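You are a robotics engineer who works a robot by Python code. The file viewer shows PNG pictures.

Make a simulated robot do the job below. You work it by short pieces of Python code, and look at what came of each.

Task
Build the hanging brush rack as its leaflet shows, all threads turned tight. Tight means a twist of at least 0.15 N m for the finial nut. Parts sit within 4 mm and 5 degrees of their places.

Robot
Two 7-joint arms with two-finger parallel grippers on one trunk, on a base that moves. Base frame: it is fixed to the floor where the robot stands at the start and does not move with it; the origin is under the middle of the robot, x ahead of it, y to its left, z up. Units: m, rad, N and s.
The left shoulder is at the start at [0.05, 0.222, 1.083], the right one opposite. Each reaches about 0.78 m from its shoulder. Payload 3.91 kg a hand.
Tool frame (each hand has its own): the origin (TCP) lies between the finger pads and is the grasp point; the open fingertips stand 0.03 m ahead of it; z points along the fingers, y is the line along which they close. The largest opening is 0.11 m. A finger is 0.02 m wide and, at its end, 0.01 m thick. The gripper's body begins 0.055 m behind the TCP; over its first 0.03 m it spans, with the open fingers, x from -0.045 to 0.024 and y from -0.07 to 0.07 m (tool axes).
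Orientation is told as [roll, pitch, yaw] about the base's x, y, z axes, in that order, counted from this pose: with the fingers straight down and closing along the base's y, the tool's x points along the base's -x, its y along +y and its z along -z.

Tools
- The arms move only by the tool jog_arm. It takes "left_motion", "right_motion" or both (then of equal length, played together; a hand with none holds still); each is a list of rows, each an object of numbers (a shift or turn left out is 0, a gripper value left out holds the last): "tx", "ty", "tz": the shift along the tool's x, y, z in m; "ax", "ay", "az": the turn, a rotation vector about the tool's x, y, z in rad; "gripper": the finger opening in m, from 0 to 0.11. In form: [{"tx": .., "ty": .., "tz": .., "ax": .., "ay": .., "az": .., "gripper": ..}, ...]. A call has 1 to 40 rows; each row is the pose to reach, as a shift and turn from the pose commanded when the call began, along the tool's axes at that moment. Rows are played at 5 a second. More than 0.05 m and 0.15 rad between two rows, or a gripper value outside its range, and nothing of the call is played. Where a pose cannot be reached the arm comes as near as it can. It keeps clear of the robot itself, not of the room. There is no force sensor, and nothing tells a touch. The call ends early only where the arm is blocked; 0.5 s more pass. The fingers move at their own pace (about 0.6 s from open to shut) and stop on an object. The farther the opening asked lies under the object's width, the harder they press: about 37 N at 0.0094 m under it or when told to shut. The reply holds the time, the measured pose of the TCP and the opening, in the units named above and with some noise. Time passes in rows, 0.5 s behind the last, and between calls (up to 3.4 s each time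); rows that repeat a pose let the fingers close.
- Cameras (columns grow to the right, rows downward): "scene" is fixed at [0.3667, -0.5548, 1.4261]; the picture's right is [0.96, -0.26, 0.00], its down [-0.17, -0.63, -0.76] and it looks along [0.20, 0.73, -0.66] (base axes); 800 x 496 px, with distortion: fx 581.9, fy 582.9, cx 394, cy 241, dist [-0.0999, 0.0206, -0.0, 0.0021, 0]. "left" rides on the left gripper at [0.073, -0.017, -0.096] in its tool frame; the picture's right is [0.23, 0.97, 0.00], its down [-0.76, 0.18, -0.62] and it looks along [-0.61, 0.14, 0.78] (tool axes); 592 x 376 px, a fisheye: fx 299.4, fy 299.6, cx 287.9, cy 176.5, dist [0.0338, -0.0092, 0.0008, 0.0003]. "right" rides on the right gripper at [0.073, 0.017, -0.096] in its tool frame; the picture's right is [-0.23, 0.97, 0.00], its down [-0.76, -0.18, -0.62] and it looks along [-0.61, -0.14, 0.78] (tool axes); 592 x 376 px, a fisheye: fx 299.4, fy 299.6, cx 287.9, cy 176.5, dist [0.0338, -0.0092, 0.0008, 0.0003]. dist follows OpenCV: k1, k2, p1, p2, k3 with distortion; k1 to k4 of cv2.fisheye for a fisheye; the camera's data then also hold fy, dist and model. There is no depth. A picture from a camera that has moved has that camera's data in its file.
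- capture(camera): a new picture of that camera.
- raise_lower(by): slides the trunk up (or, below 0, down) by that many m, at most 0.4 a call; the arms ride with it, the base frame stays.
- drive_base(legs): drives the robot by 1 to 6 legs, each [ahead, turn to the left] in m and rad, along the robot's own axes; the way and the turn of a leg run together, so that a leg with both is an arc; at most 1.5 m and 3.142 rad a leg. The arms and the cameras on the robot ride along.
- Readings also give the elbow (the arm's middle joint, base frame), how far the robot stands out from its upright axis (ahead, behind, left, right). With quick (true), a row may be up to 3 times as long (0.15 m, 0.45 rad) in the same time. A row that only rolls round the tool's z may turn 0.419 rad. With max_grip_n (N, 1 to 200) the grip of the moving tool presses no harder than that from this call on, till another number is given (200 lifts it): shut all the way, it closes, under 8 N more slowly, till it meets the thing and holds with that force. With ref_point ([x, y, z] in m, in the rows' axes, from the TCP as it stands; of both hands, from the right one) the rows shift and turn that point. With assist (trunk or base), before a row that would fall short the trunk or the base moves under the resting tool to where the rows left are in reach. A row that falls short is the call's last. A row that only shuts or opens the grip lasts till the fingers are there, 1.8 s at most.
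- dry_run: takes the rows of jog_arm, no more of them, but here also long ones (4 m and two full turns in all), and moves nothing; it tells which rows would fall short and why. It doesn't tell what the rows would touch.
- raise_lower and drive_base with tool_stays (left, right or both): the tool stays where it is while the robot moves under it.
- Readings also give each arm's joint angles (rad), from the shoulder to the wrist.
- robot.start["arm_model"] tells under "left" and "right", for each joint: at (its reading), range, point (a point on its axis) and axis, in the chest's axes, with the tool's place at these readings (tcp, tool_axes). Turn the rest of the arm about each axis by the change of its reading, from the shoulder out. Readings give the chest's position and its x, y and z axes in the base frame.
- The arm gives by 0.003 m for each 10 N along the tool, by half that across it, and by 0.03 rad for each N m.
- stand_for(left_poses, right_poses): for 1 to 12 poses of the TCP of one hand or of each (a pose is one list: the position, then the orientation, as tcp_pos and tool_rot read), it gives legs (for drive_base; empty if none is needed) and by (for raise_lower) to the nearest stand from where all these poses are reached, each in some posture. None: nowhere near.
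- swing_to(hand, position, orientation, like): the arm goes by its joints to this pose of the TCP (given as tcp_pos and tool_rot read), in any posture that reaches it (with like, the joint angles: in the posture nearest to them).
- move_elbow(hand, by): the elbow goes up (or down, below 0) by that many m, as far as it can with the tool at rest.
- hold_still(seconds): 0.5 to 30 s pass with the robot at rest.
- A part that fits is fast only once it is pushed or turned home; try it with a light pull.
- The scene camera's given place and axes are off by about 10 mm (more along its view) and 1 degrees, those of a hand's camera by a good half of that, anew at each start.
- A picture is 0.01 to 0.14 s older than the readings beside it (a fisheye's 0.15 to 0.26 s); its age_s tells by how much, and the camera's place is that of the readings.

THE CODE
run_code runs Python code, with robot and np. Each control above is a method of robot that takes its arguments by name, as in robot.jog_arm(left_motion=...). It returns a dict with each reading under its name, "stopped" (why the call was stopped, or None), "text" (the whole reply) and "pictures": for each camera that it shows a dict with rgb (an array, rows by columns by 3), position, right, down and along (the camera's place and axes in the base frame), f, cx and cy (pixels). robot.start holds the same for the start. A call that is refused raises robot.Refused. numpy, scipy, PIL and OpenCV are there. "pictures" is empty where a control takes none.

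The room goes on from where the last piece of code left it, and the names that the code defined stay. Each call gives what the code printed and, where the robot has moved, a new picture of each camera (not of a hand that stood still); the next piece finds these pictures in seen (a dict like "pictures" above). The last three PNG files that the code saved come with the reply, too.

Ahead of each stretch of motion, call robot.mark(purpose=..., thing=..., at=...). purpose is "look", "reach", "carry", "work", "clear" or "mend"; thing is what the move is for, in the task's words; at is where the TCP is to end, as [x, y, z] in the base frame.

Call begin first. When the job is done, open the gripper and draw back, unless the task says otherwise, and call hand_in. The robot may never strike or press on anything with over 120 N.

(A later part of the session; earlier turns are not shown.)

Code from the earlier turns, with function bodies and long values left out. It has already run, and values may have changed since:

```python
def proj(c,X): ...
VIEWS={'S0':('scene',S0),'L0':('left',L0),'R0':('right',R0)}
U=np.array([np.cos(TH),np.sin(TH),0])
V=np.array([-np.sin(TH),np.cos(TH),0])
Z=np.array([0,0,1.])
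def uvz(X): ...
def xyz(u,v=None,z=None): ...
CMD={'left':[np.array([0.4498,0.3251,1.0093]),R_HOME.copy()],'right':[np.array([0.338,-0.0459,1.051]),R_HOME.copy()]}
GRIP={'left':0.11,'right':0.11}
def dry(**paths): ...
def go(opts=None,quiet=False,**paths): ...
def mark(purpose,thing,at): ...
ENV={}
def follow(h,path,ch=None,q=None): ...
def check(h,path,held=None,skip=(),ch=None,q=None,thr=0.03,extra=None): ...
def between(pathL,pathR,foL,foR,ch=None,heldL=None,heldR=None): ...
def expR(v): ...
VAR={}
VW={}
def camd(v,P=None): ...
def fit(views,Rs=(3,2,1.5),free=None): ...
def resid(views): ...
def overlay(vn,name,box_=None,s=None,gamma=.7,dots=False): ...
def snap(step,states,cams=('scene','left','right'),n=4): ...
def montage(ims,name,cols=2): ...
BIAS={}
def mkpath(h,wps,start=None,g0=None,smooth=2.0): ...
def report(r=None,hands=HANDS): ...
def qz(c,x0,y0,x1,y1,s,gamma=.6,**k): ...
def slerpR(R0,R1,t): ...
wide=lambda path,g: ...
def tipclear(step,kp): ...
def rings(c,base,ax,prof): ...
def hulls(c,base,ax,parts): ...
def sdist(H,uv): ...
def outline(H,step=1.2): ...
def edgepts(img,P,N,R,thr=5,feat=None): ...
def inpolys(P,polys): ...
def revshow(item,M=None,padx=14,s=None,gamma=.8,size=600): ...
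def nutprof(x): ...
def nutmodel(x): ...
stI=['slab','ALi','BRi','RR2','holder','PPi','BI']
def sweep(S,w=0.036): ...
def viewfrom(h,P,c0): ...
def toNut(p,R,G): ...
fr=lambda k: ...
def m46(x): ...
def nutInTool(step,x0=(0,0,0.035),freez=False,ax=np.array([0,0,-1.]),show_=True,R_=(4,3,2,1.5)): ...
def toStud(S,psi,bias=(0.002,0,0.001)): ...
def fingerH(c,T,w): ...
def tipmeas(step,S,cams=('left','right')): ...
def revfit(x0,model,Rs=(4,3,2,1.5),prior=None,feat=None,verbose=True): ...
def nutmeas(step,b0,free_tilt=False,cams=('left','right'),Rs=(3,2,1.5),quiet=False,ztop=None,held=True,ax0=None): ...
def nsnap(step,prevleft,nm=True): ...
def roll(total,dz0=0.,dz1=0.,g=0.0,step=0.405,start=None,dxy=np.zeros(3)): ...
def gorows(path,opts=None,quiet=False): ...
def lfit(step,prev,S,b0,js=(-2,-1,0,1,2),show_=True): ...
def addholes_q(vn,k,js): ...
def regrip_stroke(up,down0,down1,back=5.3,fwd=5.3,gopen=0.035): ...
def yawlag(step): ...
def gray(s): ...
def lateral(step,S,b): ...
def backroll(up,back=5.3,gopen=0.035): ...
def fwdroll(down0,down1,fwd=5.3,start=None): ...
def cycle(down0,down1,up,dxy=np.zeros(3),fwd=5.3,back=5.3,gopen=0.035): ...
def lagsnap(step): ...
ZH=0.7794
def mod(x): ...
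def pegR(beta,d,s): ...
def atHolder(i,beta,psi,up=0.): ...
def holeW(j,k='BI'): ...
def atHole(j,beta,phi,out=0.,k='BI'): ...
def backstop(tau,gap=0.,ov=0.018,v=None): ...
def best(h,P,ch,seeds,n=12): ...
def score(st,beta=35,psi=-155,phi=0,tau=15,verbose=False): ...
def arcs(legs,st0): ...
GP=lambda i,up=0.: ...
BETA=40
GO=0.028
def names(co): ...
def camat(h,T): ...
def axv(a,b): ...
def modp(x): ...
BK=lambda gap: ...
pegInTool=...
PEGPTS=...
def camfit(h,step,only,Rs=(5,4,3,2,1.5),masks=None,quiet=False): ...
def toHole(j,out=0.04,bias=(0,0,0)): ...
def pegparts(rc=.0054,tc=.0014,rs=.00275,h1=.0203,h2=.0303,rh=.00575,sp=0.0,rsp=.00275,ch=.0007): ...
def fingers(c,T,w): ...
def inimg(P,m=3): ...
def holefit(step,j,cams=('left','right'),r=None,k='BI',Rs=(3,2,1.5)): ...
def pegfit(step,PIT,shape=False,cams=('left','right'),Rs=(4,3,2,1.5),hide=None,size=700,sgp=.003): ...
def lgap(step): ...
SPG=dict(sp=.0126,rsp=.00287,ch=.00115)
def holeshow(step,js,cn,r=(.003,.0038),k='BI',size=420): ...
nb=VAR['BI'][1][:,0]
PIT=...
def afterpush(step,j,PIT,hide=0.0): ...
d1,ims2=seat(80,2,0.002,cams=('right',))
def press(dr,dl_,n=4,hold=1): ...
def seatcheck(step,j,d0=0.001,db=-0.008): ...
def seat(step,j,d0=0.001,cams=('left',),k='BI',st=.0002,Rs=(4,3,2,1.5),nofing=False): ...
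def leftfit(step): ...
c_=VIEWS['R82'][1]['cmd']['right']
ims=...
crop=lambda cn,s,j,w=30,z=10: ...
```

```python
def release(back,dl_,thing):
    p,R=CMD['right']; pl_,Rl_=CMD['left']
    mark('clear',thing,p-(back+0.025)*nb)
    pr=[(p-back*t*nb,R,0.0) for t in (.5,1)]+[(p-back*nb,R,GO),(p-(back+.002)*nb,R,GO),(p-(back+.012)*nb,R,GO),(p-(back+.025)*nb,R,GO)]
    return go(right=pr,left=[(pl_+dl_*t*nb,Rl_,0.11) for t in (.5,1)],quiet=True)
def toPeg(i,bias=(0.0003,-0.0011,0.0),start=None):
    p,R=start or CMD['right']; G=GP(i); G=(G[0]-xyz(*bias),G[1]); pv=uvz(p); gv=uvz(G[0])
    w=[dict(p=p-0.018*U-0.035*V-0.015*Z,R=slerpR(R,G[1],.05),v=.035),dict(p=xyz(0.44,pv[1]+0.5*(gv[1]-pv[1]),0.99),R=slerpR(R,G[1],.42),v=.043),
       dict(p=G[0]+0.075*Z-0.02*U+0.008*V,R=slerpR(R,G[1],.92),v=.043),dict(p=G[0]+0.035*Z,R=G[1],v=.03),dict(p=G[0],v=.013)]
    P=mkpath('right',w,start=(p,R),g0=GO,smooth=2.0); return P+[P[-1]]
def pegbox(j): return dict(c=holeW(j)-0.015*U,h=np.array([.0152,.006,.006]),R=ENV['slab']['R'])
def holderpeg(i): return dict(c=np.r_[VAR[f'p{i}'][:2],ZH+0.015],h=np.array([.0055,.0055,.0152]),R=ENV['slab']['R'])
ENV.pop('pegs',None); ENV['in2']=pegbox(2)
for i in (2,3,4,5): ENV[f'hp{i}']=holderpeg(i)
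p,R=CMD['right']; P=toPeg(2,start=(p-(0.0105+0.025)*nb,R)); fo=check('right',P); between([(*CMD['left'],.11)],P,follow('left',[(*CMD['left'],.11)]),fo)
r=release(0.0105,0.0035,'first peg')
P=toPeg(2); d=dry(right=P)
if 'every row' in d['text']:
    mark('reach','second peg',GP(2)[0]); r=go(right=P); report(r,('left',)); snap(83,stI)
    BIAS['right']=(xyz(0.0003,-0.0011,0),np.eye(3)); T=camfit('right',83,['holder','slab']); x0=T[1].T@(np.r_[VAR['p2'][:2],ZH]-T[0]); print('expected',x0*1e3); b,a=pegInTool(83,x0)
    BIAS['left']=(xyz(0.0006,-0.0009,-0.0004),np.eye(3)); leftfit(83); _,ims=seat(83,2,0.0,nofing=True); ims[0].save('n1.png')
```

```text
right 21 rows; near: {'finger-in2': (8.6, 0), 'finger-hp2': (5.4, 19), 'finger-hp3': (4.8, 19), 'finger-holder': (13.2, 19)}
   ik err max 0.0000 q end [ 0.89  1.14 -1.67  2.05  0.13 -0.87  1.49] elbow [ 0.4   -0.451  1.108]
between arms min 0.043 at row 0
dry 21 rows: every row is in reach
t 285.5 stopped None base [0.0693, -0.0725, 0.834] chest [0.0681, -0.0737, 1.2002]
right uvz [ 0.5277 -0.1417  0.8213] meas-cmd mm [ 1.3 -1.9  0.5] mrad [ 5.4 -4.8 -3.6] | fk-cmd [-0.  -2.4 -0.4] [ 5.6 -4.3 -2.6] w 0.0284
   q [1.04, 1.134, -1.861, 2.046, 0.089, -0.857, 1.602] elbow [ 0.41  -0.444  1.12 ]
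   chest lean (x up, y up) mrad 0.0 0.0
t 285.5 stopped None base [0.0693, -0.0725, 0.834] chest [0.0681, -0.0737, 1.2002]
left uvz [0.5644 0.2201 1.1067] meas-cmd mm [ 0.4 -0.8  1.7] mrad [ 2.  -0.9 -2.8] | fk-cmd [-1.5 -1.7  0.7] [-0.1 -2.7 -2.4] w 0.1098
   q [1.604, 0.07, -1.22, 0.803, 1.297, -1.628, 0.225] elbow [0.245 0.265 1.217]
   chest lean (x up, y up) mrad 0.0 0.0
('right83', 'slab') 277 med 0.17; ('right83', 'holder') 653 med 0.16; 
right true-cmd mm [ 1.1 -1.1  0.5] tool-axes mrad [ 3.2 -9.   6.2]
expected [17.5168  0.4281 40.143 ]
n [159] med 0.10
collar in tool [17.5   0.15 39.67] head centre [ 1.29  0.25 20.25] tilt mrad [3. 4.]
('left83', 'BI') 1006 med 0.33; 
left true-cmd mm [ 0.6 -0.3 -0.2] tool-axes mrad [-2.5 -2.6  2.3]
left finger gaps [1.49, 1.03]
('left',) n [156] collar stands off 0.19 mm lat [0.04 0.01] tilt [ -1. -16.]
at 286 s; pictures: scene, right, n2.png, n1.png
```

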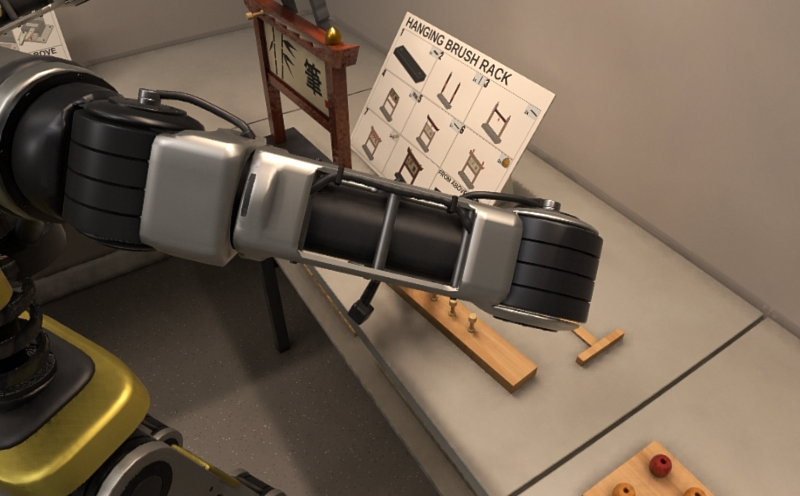

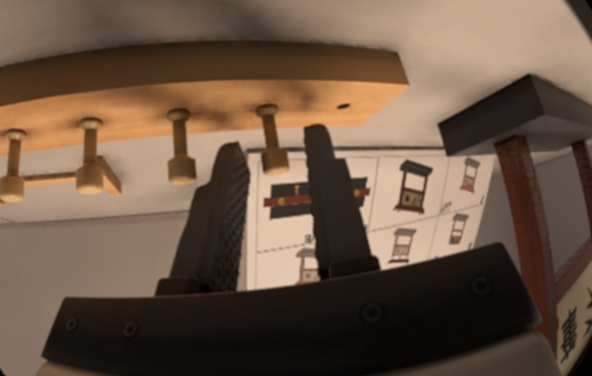

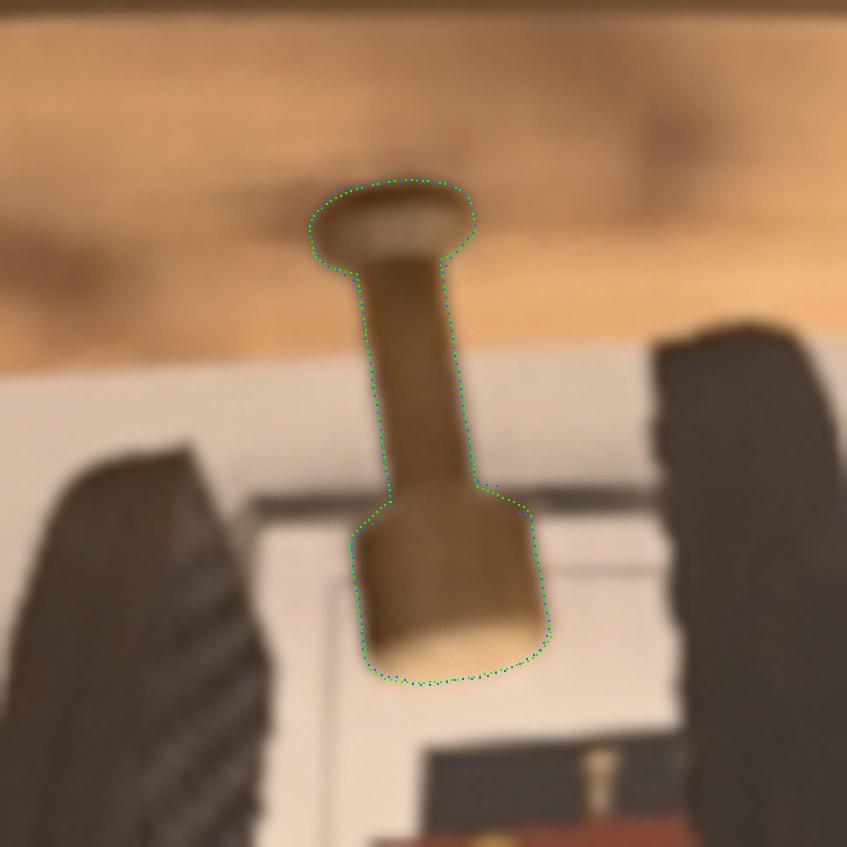

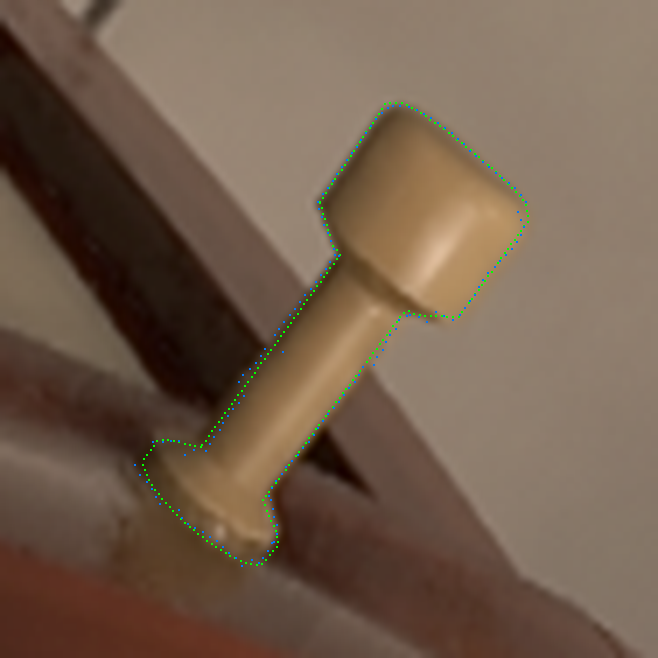

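```python
PIT78=PIT; DPIT=PIT78[0]-np.array([15.7163,0.376,40.3285])*1e-3; print(DPIT*1e3,PIT78[1])
BH=(xyz(-0.0005,-0.0027,0.0011),expR(np.array([.004,-.004,0])))
def toHole2(j,PIT,gap=0.006):
    p,R=CMD['right']; Rt=atHole(j,BETA,0)[1]; Rt=expR(np.cross(-Rt@PIT[1],nb))@Rt
    H=(holeW(j)-(gap+SPG['sp'])*nb-Rt@PIT[0]-BH[0],Rt@BH[1].T); hv=uvz(H[0]); pv=uvz(p)
    w=[dict(p=p+0.028*Z,v=.010),dict(p=p+0.07*Z-0.025*U+0.01*V,R=slerpR(R,H[1],.1),v=.035),
       dict(p=xyz(0.435,pv[1]+0.5*(hv[1]-pv[1]),0.995),R=slerpR(R,H[1],.62),v=.043),dict(p=H[0]-0.028*U-0.018*V-0.008*Z,R=slerpR(R,H[1],.98),v=.04),dict(p=H[0]-0.012*U,R=H[1],v=.016),dict(p=H[0],v=.009)]
    P=mkpath('right',w,smooth=2.0); return P+[P[-1]]
ORD={1:'first',2:'second',3:'third',4:'fourth',5:'fifth'}
def grip_carry(i,j,step,b,a,trim=np.zeros(3)):
    global PIT
    p,R=CMD['right']; tgt=p+R@trim
    r=go(dict(max_grip_n=30),right=([(tgt,R,GO)] if np.any(trim) else [])+[(tgt,R,0.0),(tgt,R,0.0)],quiet=True); print('width',r['right_width'])
    if not 0.0095<r['right_width']<0.012: return None
    PIT=((b-trim)*[1,0,1]+[0,.0003,0]+DPIT,PIT78[1]); ENV.pop(f'hp{i}',None)
    P=toHole2(j,PIT); fo=check('right',wide(P,0.012),held=PEGPTS*1.0); between([(*CMD['left'],.11)],P,follow('left',[(*CMD['left'],.11)]),fo); d=dry(right=P)
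    if 'every row' not in d['text']: return None
    mark('carry',ORD[i]+' peg',atHole(j,BETA,0,0)[0]); r=go(right=P); snap(step,stI)
    return aim(step,j)
def aim(step,j):
    global PIT
    BIAS['right']=BH; BIAS['left']=(xyz(0.0006,-0.0006,-0.0003),np.eye(3))
    camfit('left',step,['BI','ALi','BRi']); T=camfit('right',step,['BI','ALi','BRi','RR2']); lgap(step)
    b,a,ims=pegfit(step,PIT); tip=b-a*SPG['sp']; print('tip - hole',(uvz(tip-holeW(j))*1e3).round(2))
    montage(ims+holeshow(step,[j],'left',size=560)+holeshow(step,[j],'right',size=560),'n1.png'); PIT=(T[1].T@(b-T[0]),T[1].T@a); return tip
tip=grip_carry(2,1,84,x0,a)
```

```text
[ 0.4417 -0.3439 -1.5935] [-0.6402  0.0028 -0.7682]
width 0.0108
right 23 rows; near: {'finger-holder': (15.6, 0), 'finger-hp3': (10.4, 0), 'held-table': (7.0, 0), 'held-holder': (-6.9, 0), 'held-beamI': (3.0, 21), 'finger-in2': (23.7, 21), 'held-panelI': (15.1, 21), 'finger-beamI': (29.6, 21)}
   ik err max 0.0000 q end [ 1.48 -0.02 -1.88  1.54 -0.15 -1.38  0.31] elbow [ 0.435 -0.111  1.166]
between arms min 0.030 at row 21
dry 23 rows: every row is in reach
t 291.4 stopped None base [0.0693, -0.0725, 0.834] chest [0.0681, -0.0737, 1.2006]
right uvz [0.471  0.2568 1.0774] meas-cmd mm [-0.6 -3.7  0.9] mrad [ 9.8 -2.6 -2.6] | fk-cmd [-2.1 -3.9  1. ] [ 7.3  0.2 -1.6] w 0.0107
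   q [1.593, -0.058, -2.011, 1.557, -0.052, -1.412, 0.449] elbow [ 0.433 -0.1    1.201]
   chest lean (x up, y up) mrad 0.0 0.0
('left84', 'ALi') 131 med 0.29; ('left84', 'BI') 1009 med 0.38; 
left true-cmd mm [ 0.5 -1.1 -0.2] tool-axes mrad [-3.3 -0.5  2.1]
('right84', 'ALi') 439 med 0.25; ('right84', 'RR2') 217 med 0.27; ('right84', 'BI') 301 med 0.36; 
right true-cmd mm [-1.3 -3.2  1.9] tool-axes mrad [7.9 0.5 5.4]
left finger gaps [1.44, 0.95]
n [117, 88] med 0.37
collar [0.5114 0.2678 1.0786] vs tool guess [-0.07 -0.12 -0.24] axis [1000.  -15.   -9.] []
tip - hole [-6.82 -0.94  0.34]
at 291 s; pictures: scene, right, n1.png
```

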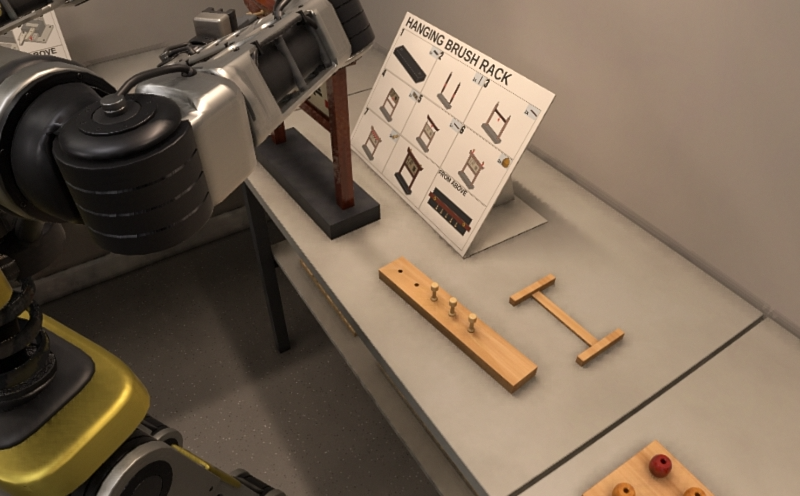

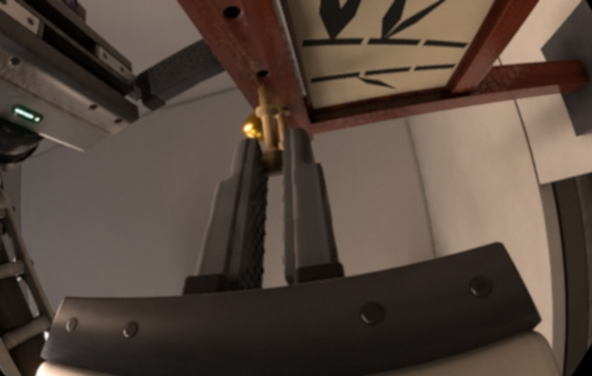

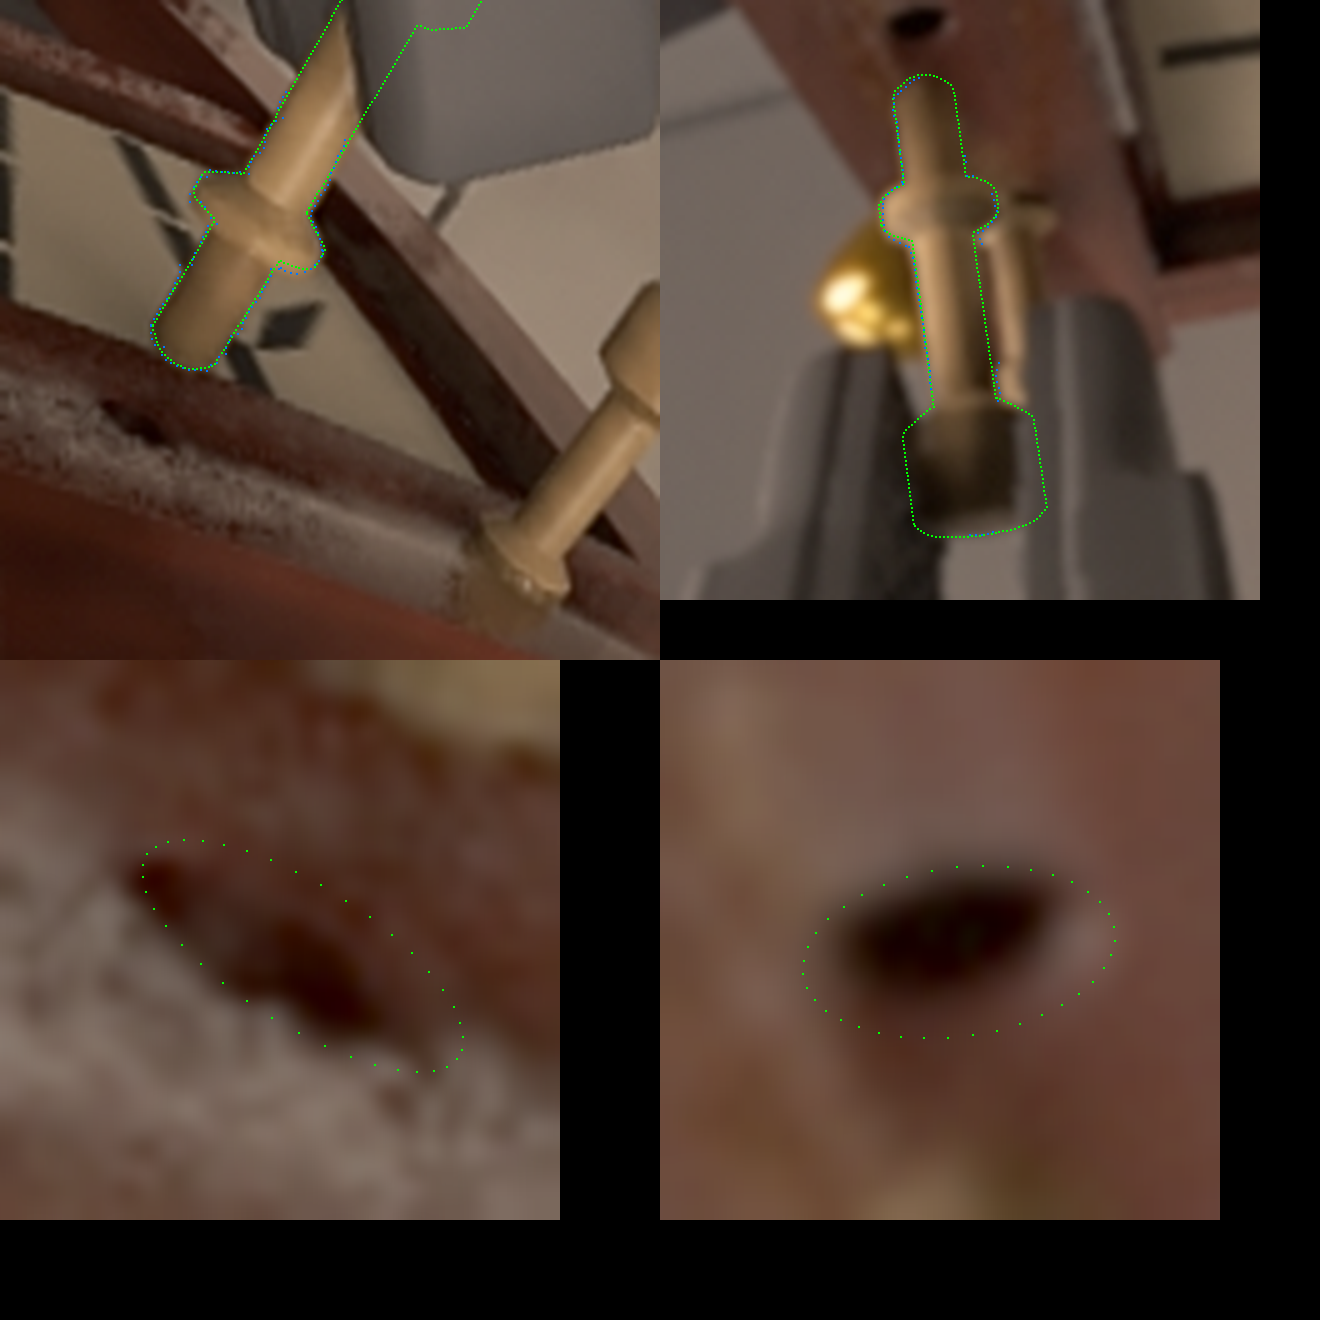

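```python
OVER=0.008; LB=0.0025
def push(i,j,tip,step,dv=-0.0005,dz=0.0001):
    p,R=CMD['right']; pl_,Rl_=CMD['left']; e=holeW(j)+dv*V+dz*Z-tip; gap=e@nb; dl=e-gap*nb; tot=gap+SPG['sp']+OVER
    ts=[0.001,gap-0.003,gap,gap+0.004,gap+0.008,gap+0.012,gap+0.0155,gap+0.0185,tot,tot]
    ls=[0,0,0,0,0.1,0.35,0.6,0.85,1,1]
    pr=[(p+dl+t*nb,R,0.0) for t in ts]; pl2=[(pl_-LB*t*nb,Rl_,0.11) for t in ls]
    d=dry(left=pl2,right=pr)
    if 'every row' not in d['text']: return
    mark('work',ORD[i]+' peg',pr[-1][0]); r=go(right=pr,left=pl2); snap(step,stI)
    BIAS['left']=(xyz(0.002,-0.001,0),expR(np.array([.001,-.012,.005]))); leftfit(step)
    c_=VIEWS[f'R{step}'][1]['cmd']['right']; VAR[f't_right_{step}']=(holeW(j)-c_[1]@PIT[0],c_[1])
    d0,ims=seat(step,j,0.0003)
    montage([crop('left',step,j),qz(camd(f'right{step}'),237,85,297,145,10,.7)]+ims,'n1.png',cols=3); return d0
push(2,1,tip,85)
```

```text
dry 10 rows: every row is in reach
t 293.7 stopped None base [0.0693, -0.0725, 0.834] chest [0.068, -0.0738, 1.2006]
right uvz [0.4912 0.2583 1.078 ] meas-cmd mm [-7.8 -2.7  1.5] mrad [ 8.5 -0.9 15.4] | fk-cmd [-10.   -3.    1.5] [ 8.3 -3.9 15.6] w 0.0107
   q [1.592, -0.026, -2.014, 1.524, -0.079, -1.337, 0.457] elbow [ 0.438 -0.109  1.201]
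left uvz [0.5641 0.2197 1.1073] meas-cmd mm [ 2.7 -1.1  2.4] mrad [  1.  -11.9  -8. ] | fk-cmd [ 1.7 -2.1  0.8] [  0.7 -12.5  -8. ] w 0.1098
   q [1.6, 0.075, -1.218, 0.815, 1.293, -1.62, 0.225] elbow [0.246 0.269 1.216]
   chest lean (x up, y up) mrad 0.2 0.0
('left85', 'BI') 982 med 0.41; 
left true-cmd mm [ 2.3 -1.1  0.2] tool-axes mrad [ -0.4 -12.6   5.5]
left finger gaps [0.76, 0.68]
('left',) n [60] collar stands off 0.77 mm lat [-0.04 -0.  ] tilt [1. 1.]
at 294 s; pictures: scene, right, n1.png
```

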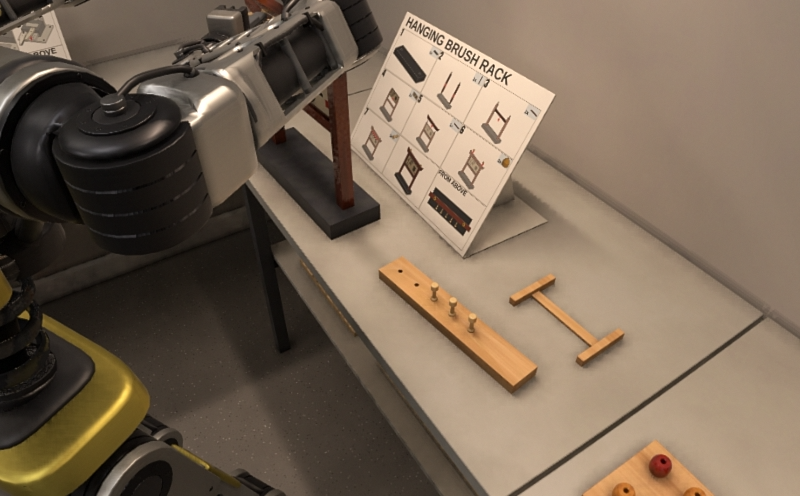

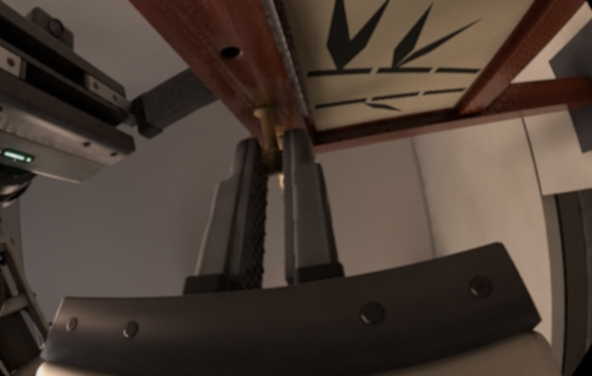

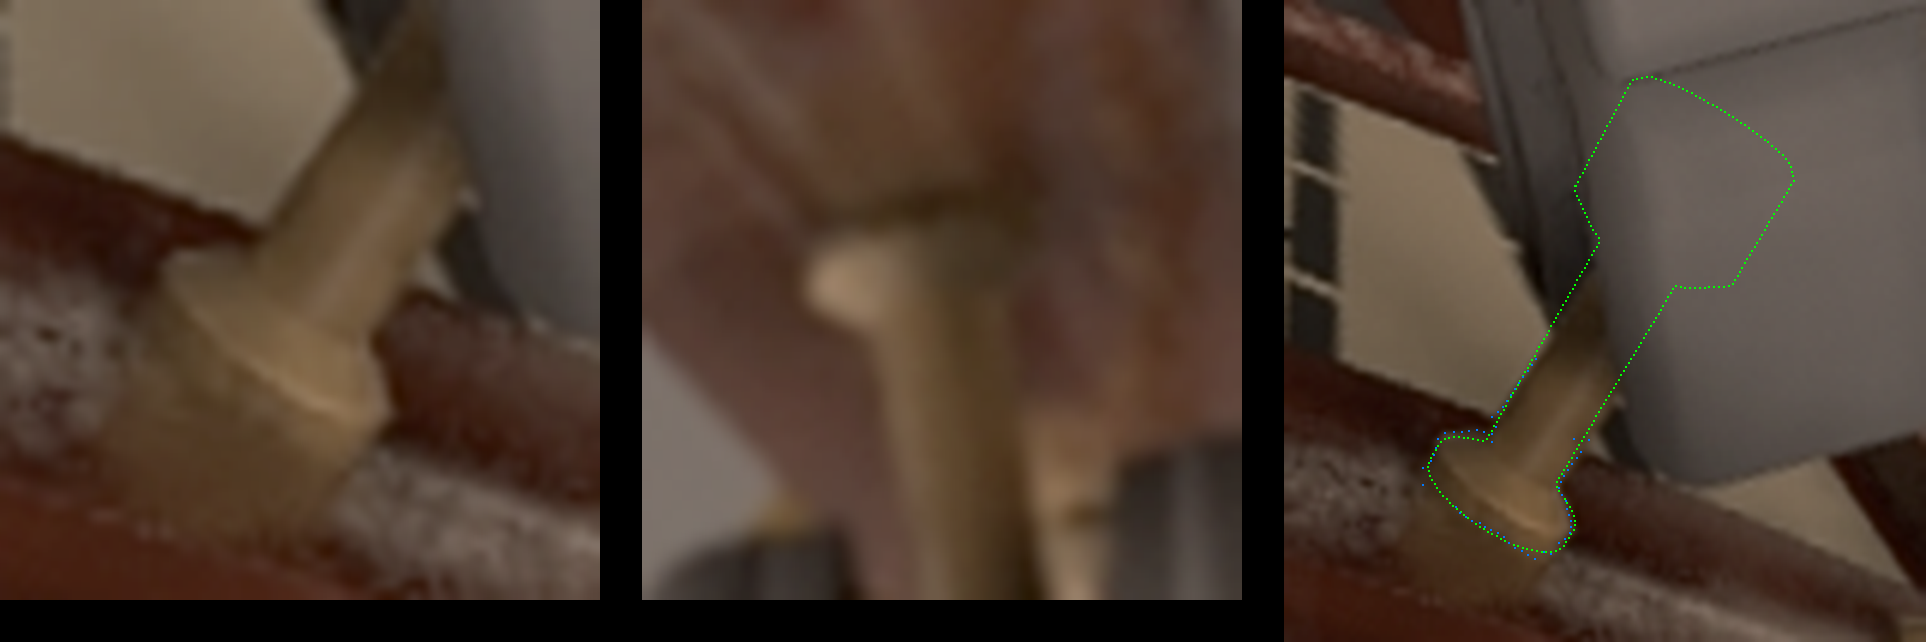

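```python
r=press(0.0027,0.0012,n=2); snap(86,stI)
def seatlook(step,j):
    BIAS['left']=(xyz(0.003,-0.001,0),expR(np.array([.001,-.015,.005]))); leftfit(step)
    c_=VIEWS[f'R{step}'][1]['cmd']['right']; VAR[f't_right_{step}']=(holeW(j)-c_[1]@PIT[0],c_[1]); return seat(step,j,0.0003)
d0,ims=seatlook(86,1)
montage([crop('left',s,1) for s in (85,86)]+[qz(camd(f'right{s}'),237,85,297,145,10,.7) for s in (85,86)],'n1.png',cols=2)
```

```text
t 294.9 stopped None base [0.0693, -0.0725, 0.834] chest [0.068, -0.0735, 1.2038]
right uvz [0.4914 0.2585 1.0782] meas-cmd mm [-10.3  -2.4   1.7] mrad [ 6.6  1.4 22.4] | fk-cmd [-11.5  -3.    1.2] [ 7.3 -0.5 21.7] w 0.0108
   q [1.595, -0.026, -2.028, 1.522, -0.079, -1.328, 0.473] elbow [ 0.436 -0.109  1.205]
left uvz [0.5636 0.2197 1.1074] meas-cmd mm [ 3.3 -1.1  2.5] mrad [  0.9 -19.9  -9. ] | fk-cmd [ 2.4 -1.9  1.7] [  0.5 -19.4  -9.3] w 0.1098
   q [1.592, 0.086, -1.218, 0.838, 1.29, -1.613, 0.234] elbow [0.243 0.27  1.22 ]
   chest lean (x up, y up) mrad 0.1 -0.1
('left86', 'BI') 992 med 0.45; 
left true-cmd mm [ 3.4 -0.7  0.3] tool-axes mrad [ -0.1 -19.5   5.7]
left finger gaps [0.68, 0.62]
('left',) n [61] collar stands off 0.62 mm lat [0.46 0.01] tilt [2. 1.]
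at 295 s; pictures: scene, n1.png
```

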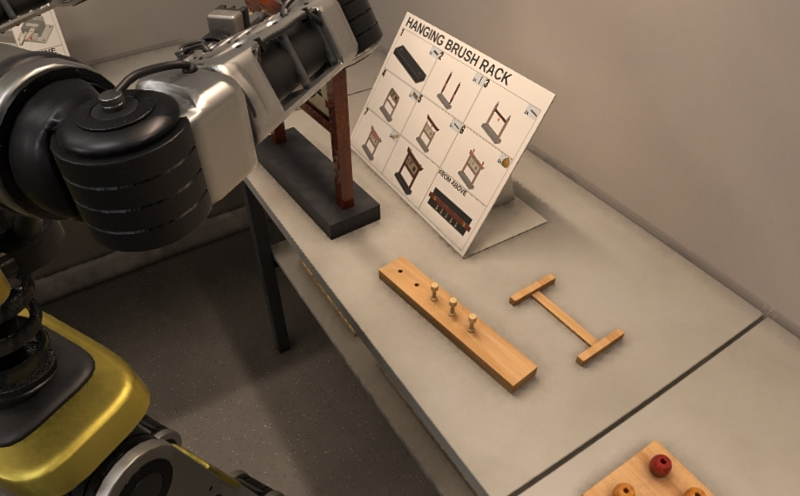

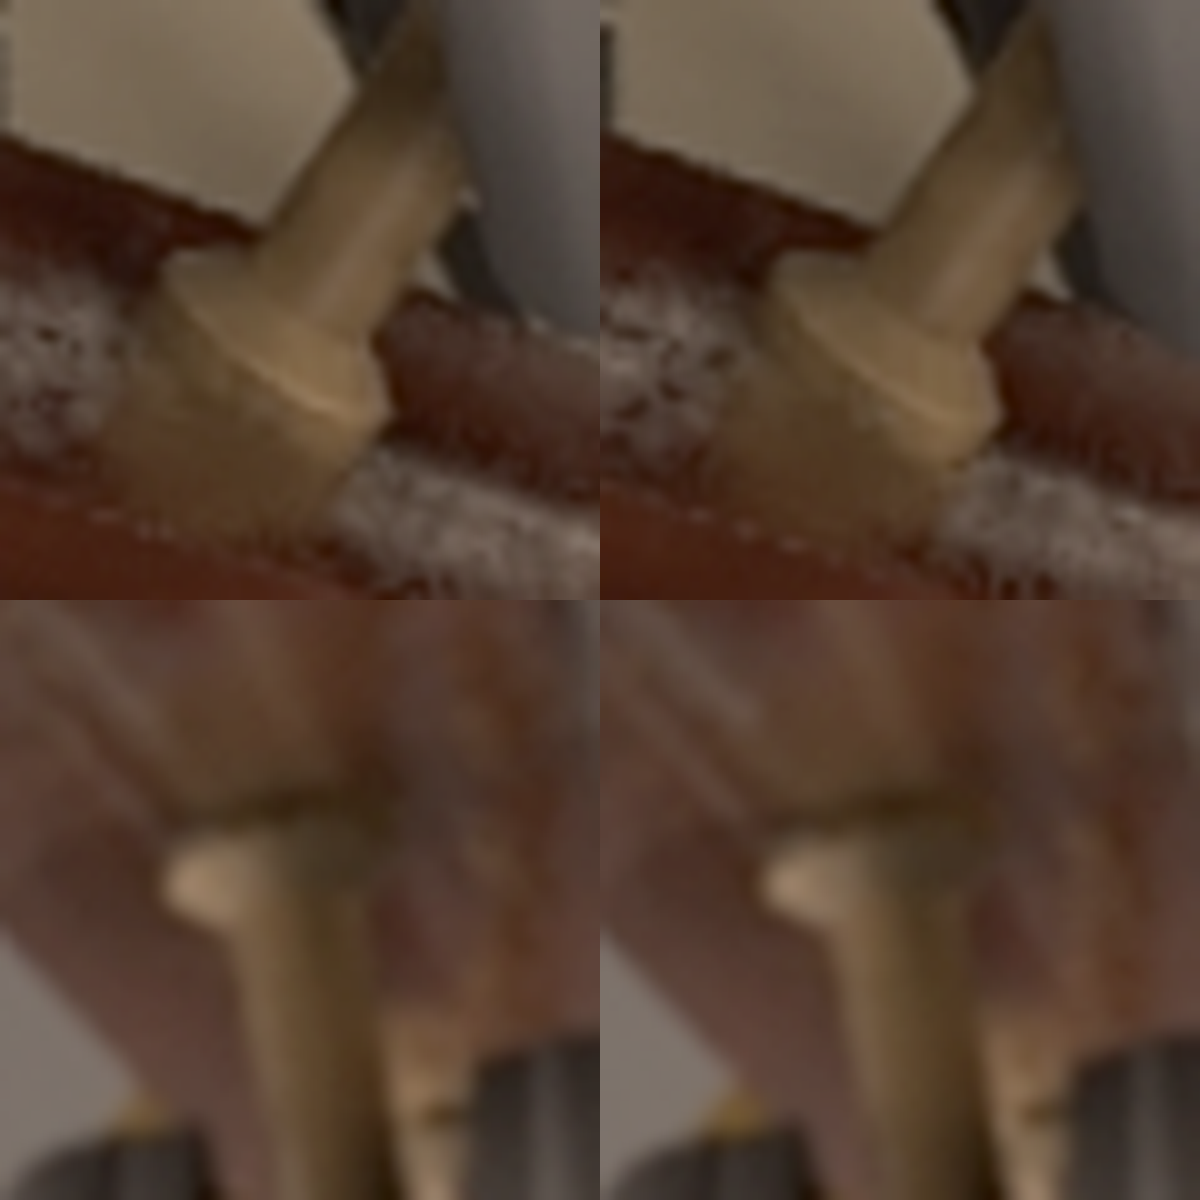

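```python
def next_peg(i,jdone,step,back,dl_,bias=(0.0007,-0.0011,0.0003)):
    ENV[f'in{jdone}']=pegbox(jdone)
    r=release(back,dl_,ORD[i-1]+' peg')
    P=toPeg(i,bias); fo=check('right',P); between([(*CMD['left'],.11)],P,follow('left',[(*CMD['left'],.11)]),fo); d=dry(right=P)
    if 'every row' not in d['text']: return
    mark('reach',ORD[i]+' peg',GP(i)[0]); r=go(right=P); snap(step,stI)
    BIAS['right']=(xyz(*bias),expR(np.array([.003,-.008,.005]))); T=camfit('right',step,['holder','slab']); x0=T[1].T@(np.r_[VAR[f'p{i}'][:2],ZH]-T[0]); print('expected',x0*1e3); b,a=pegInTool(step,x0)
    BIAS['left']=(xyz(0.0006,-0.0009,-0.0004),np.eye(3)); leftfit(step); ims=[]
    for j in range(2,jdone-1,-1): ims+=seat(step,j,0.0,nofing=True)[1]
    montage(ims,'n1.png'); return x0,b,a
res=next_peg(3,1,87,0.0107,0.0037)
```

```text
right 21 rows; near: {'finger-in1': (8.9, 0), 'finger-hp3': (5.2, 19), 'finger-hp4': (4.7, 19), 'finger-holder': (12.9, 19)}
   ik err max 0.0000 q end [ 0.88  1.25 -1.72  2.05  0.07 -0.76  1.53] elbow [ 0.385 -0.475  1.131]
between arms min 0.040 at row 0
dry 21 rows: every row is in reach
t 300.9 stopped None base [0.0693, -0.0725, 0.834] chest [0.0686, -0.0725, 1.2044]
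right uvz [ 0.5294 -0.1812  0.8209] meas-cmd mm [ 0.7 -1.5  0.4] mrad [ 8.1 -3.3  2. ] | fk-cmd [ 0.9 -1.2  1.2] [ 9.7 -3.4  2.3] w 0.0279
   q [1.044, 1.25, -1.906, 2.051, 0.023, -0.744, 1.623] elbow [ 0.392 -0.47   1.143]
   chest lean (x up, y up) mrad 0.0 0.0
('right87', 'slab') 234 med 0.21; ('right87', 'holder') 818 med 0.17; 
right true-cmd mm [ 0.7 -0.7  3.2] tool-axes mrad [-5.3 -7.7  3.4]
expected [18.5926 -0.6599 42.3296]
n [163] med 0.15
collar in tool [19.2  -0.71 40.46] head centre [ 2.91 -0.59 21.1 ] tilt mrad [-1.  5.]
('left87', 'BI') 997 med 0.33; 
left true-cmd mm [ 0.7  0.  -0.6] tool-axes mrad [-2.6 -3.1  1.9]
left finger gaps [1.54, 1.03]
('left',) n [156] collar stands off 0.20 mm lat [ 0.03 -0.02] tilt [-16.   0.]
('left',) n [167] collar stands off 0.39 mm lat [-0.45  0.  ] tilt [-1. 36.]
at 301 s; pictures: scene, right, n2.png, n1.png
```

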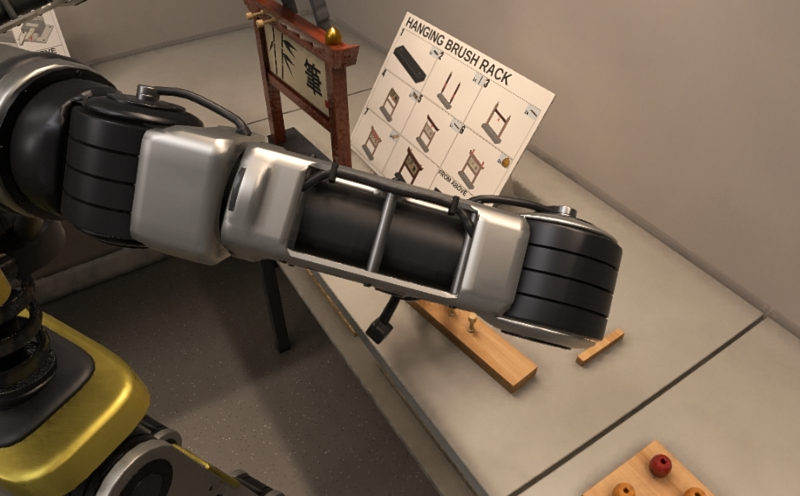

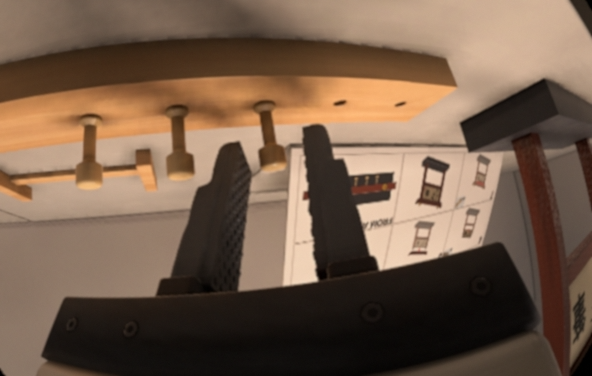

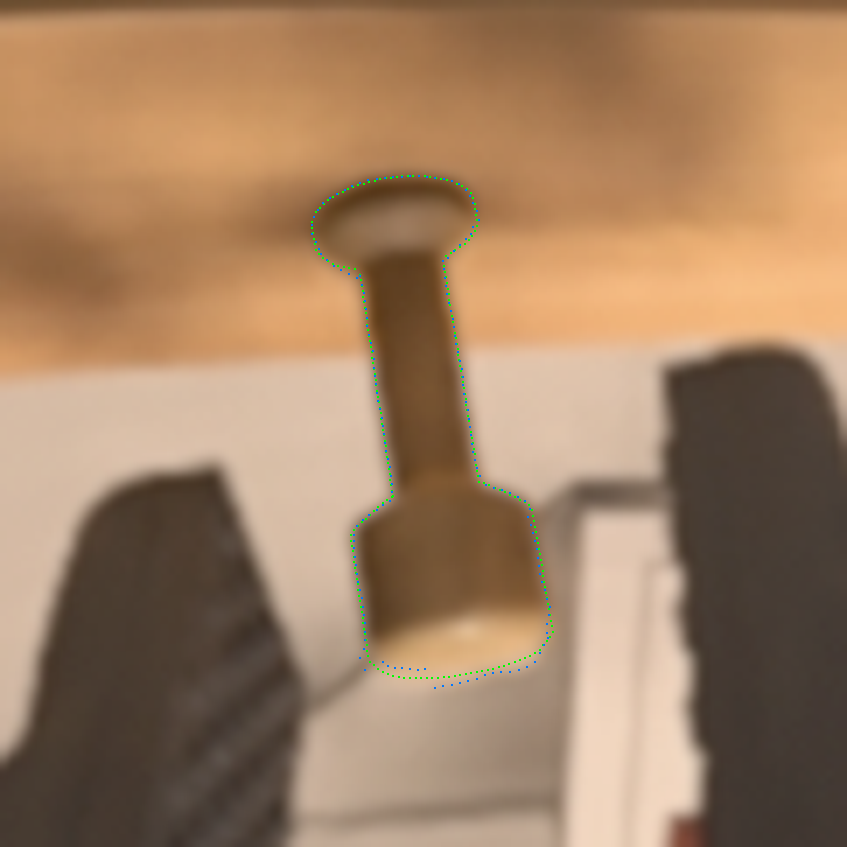

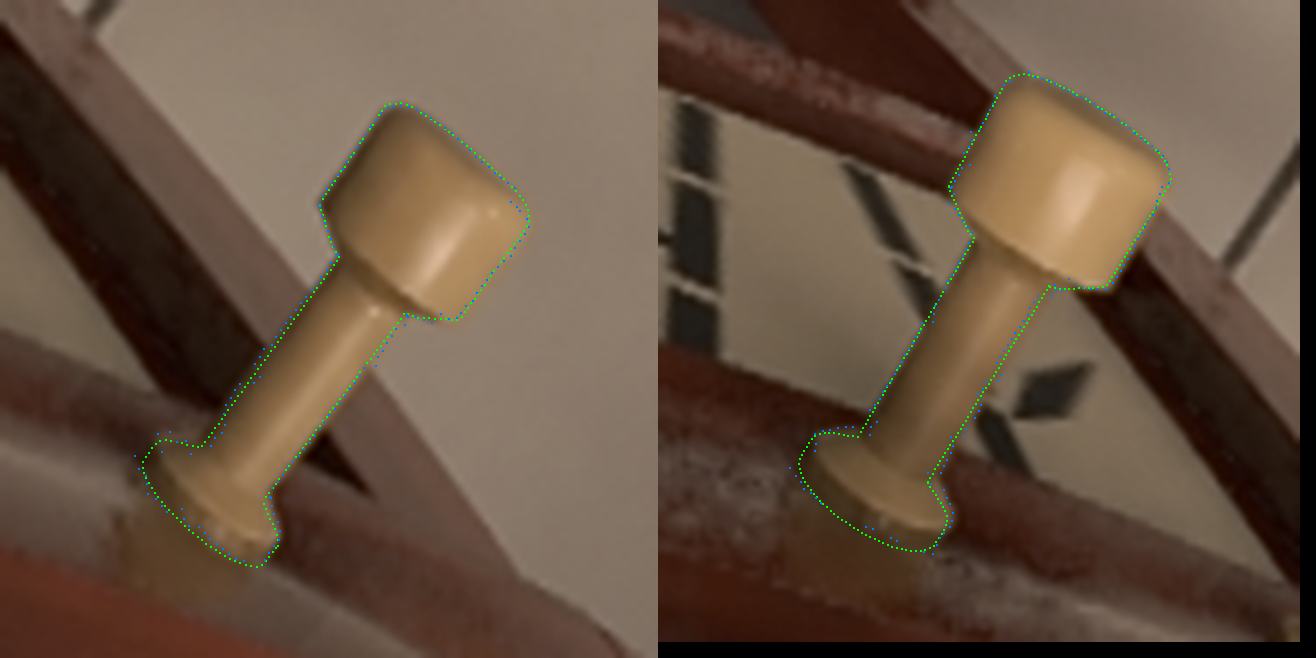

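```python
BH=(xyz(-0.0012,-0.003,0.0014),expR(np.array([.006,-.002,0.002])))
tip=grip_carry(3,0,88,res[0],res[2],trim=np.array([0.0018,-0.0008,0.0012]))
```

```text
width 0.0106
right 23 rows; near: {'finger-holder': (13.3, 0), 'finger-hp4': (8.8, 0), 'held-table': (4.6, 0), 'held-holder': (-8.4, 0), 'held-hp4': (29.1, 1), 'held-beamI': (2.8, 21), 'held-panelI': (14.7, 21), 'finger-in1': (24.2, 21), 'finger-beamI': (29.4, 21)}
   ik err max 0.0000 q end [ 1.41  0.14 -1.84  1.74 -0.24 -1.44  0.25] elbow [ 0.455 -0.152  1.152]
between arms min 0.042 at row 21
dry 23 rows: every row is in reach
t 306.7 stopped None base [0.0693, -0.0725, 0.834] chest [0.069, -0.0725, 1.1959]
right uvz [0.4727 0.2125 1.0791] meas-cmd mm [ 0.9 -2.2  2.9] mrad [ 8.2 -3.8 -4.6] | fk-cmd [ 0.7 -3.   2.5] [ 9.6 -5.2 -2.6] w 0.0106
   q [1.602, 0.086, -2.002, 1.765, -0.105, -1.485, 0.426] elbow [ 0.453 -0.136  1.196]
   chest lean (x up, y up) mrad -0.1 0.1
('left88', 'ALi') 154 med 0.28; ('left88', 'BI') 1000 med 0.32; 
left true-cmd mm [ 0.7 -0.4 -0.7] tool-axes mrad [-3.3 -0.5  1.7]
('right88', 'ALi') 385 med 0.27; ('right88', 'RR2') 268 med 0.27; ('right88', 'BI') 288 med 0.47; 
right true-cmd mm [-2.2 -1.7  0.8] tool-axes mrad [10.1  0.4  4.3]
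left finger gaps [1.57, 1.04]
n [55, 76] med 0.37
collar [0.5111 0.2246 1.0775] vs tool guess [ 0.03 -0.26  0.07] axis [1000.  -11.   21.] []
tip - hole [-6.96  0.86 -0.33]
at 307 s; pictures: scene, right, n1.png
```

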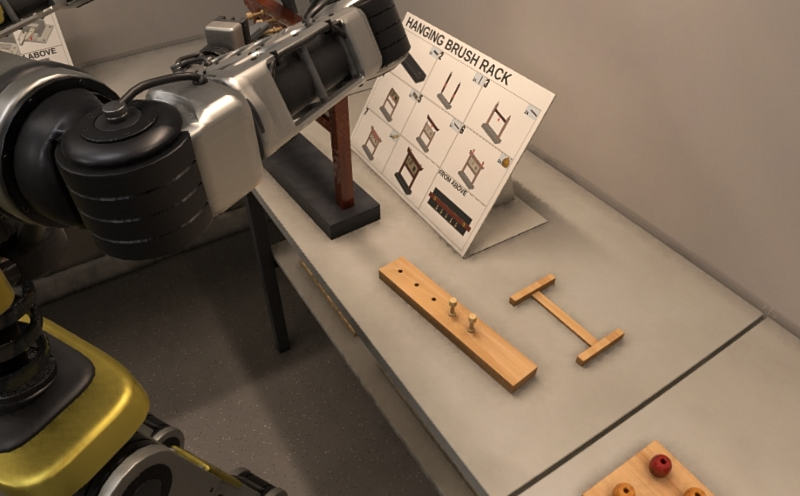

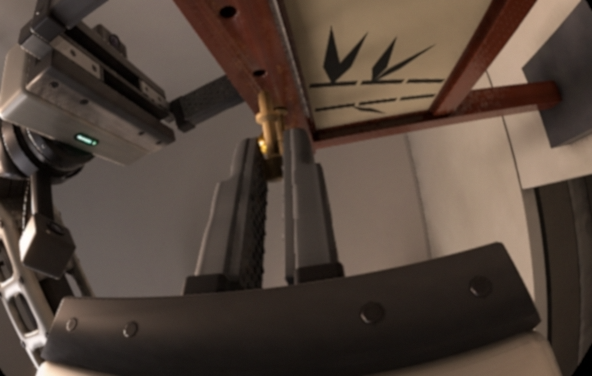

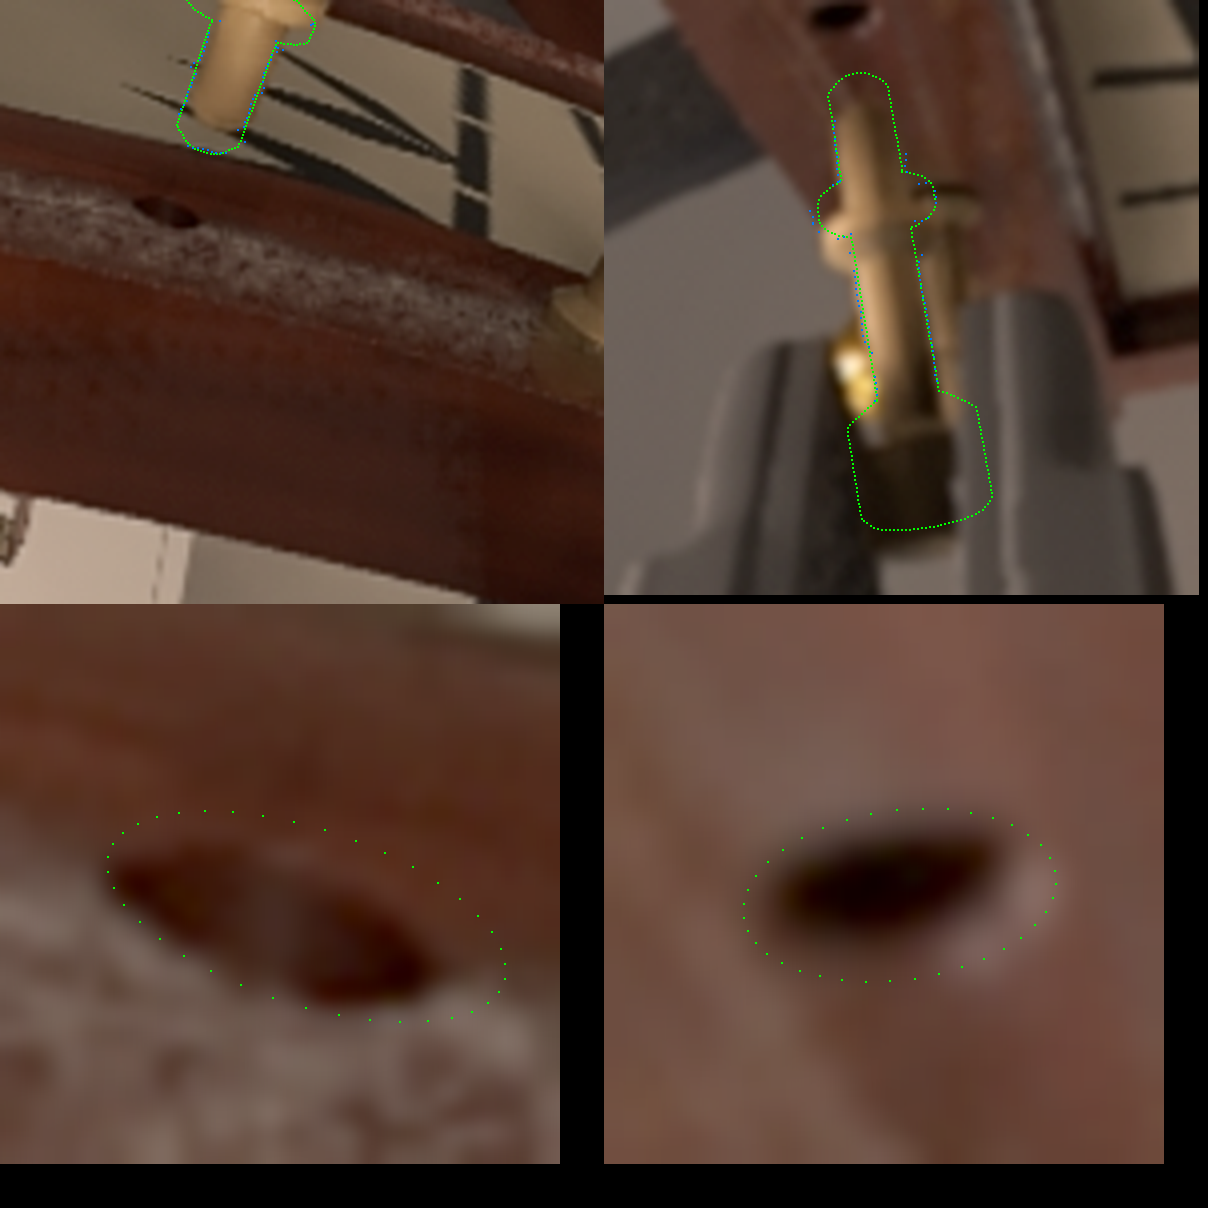

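```python
def pegaxial(step,PIT,offs=np.arange(-.005,.0051,.00025)):
    """slide the outline along the peg's axis and score it by the pictures' edge strength"""
    from scipy.ndimage import map_coordinates
    T=VAR[f't_right_{step}']; w=VW[f'right{step}']['c']['rd']['right_width']; b0=T[0]+T[1]@PIT[0]; a0=T[1]@PIT[1]; sc=np.zeros(len(offs))
    for cn in ('left','right'):
        c=camd(f'{cn}{step}'); FH=fingers(c,T,w); img=VW[f'{cn}{step}']['img']
        for i,o in enumerate(offs):
            P,N=outline(hulls(c,b0+o*a0,a0,pegparts(**SPG))); m=(sdist(FH,P)>2.5)&inimg(P); P,N=P[m],N[m]
            if not len(P): continue
            e=proj(c,np.array([b0,b0+.01*a0])); e=(e[1]-e[0])/np.linalg.norm(e[1]-e[0]); wt=np.abs(N@e)
            S=lambda Q:np.stack([map_coordinates(img[...,k],Q[:,::-1].T,order=1) for k in range(3)],1)
            sc[i]+=(wt*np.linalg.norm(S(P+N)-S(P-N),axis=1)).sum()
    o=offs[np.argmax(sc)]; print('axial shift %.2f mm'%(o*1e3)); return (PIT[0]+o*PIT[1],PIT[1])
def aim(step,j,fitcams=True):
    global PIT
    if fitcams:
        BIAS['right']=BH; BIAS['left']=(xyz(0.0006,-0.0006,-0.0003),np.eye(3))
        camfit('left',step,['BI','ALi','BRi']); camfit('right',step,['BI','ALi','BRi','RR2']); lgap(step)
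    T=VAR[f't_right_{step}']; PIT=pegaxial(step,(PIT[0],PIT78[1]))
    b,a,ims=pegfit(step,PIT,Rs=(3,2,1.5)); tip=b-a*SPG['sp']; print('tip - hole',(uvz(tip-holeW(j))*1e3).round(2))
    montage(ims+holeshow(step,[j],'left',size=560)+holeshow(step,[j],'right',size=560),'n1.png'); PIT=(T[1].T@(b-T[0]),T[1].T@a); print('in tool',PIT[0]*1e3); return tip
tip=aim(88,0,False)
```

```text
axial shift 2.75 mm
n [52, 108] med 0.33
collar [0.5082 0.2246 1.0774] vs tool guess [-0.13  0.03 -0.04] axis [1000.   -4.   22.] []
tip - hole [-9.84  0.99 -0.39]
in tool [15.5933 -0.0689 37.2067]
at 307 s; pictures: n1.png
```

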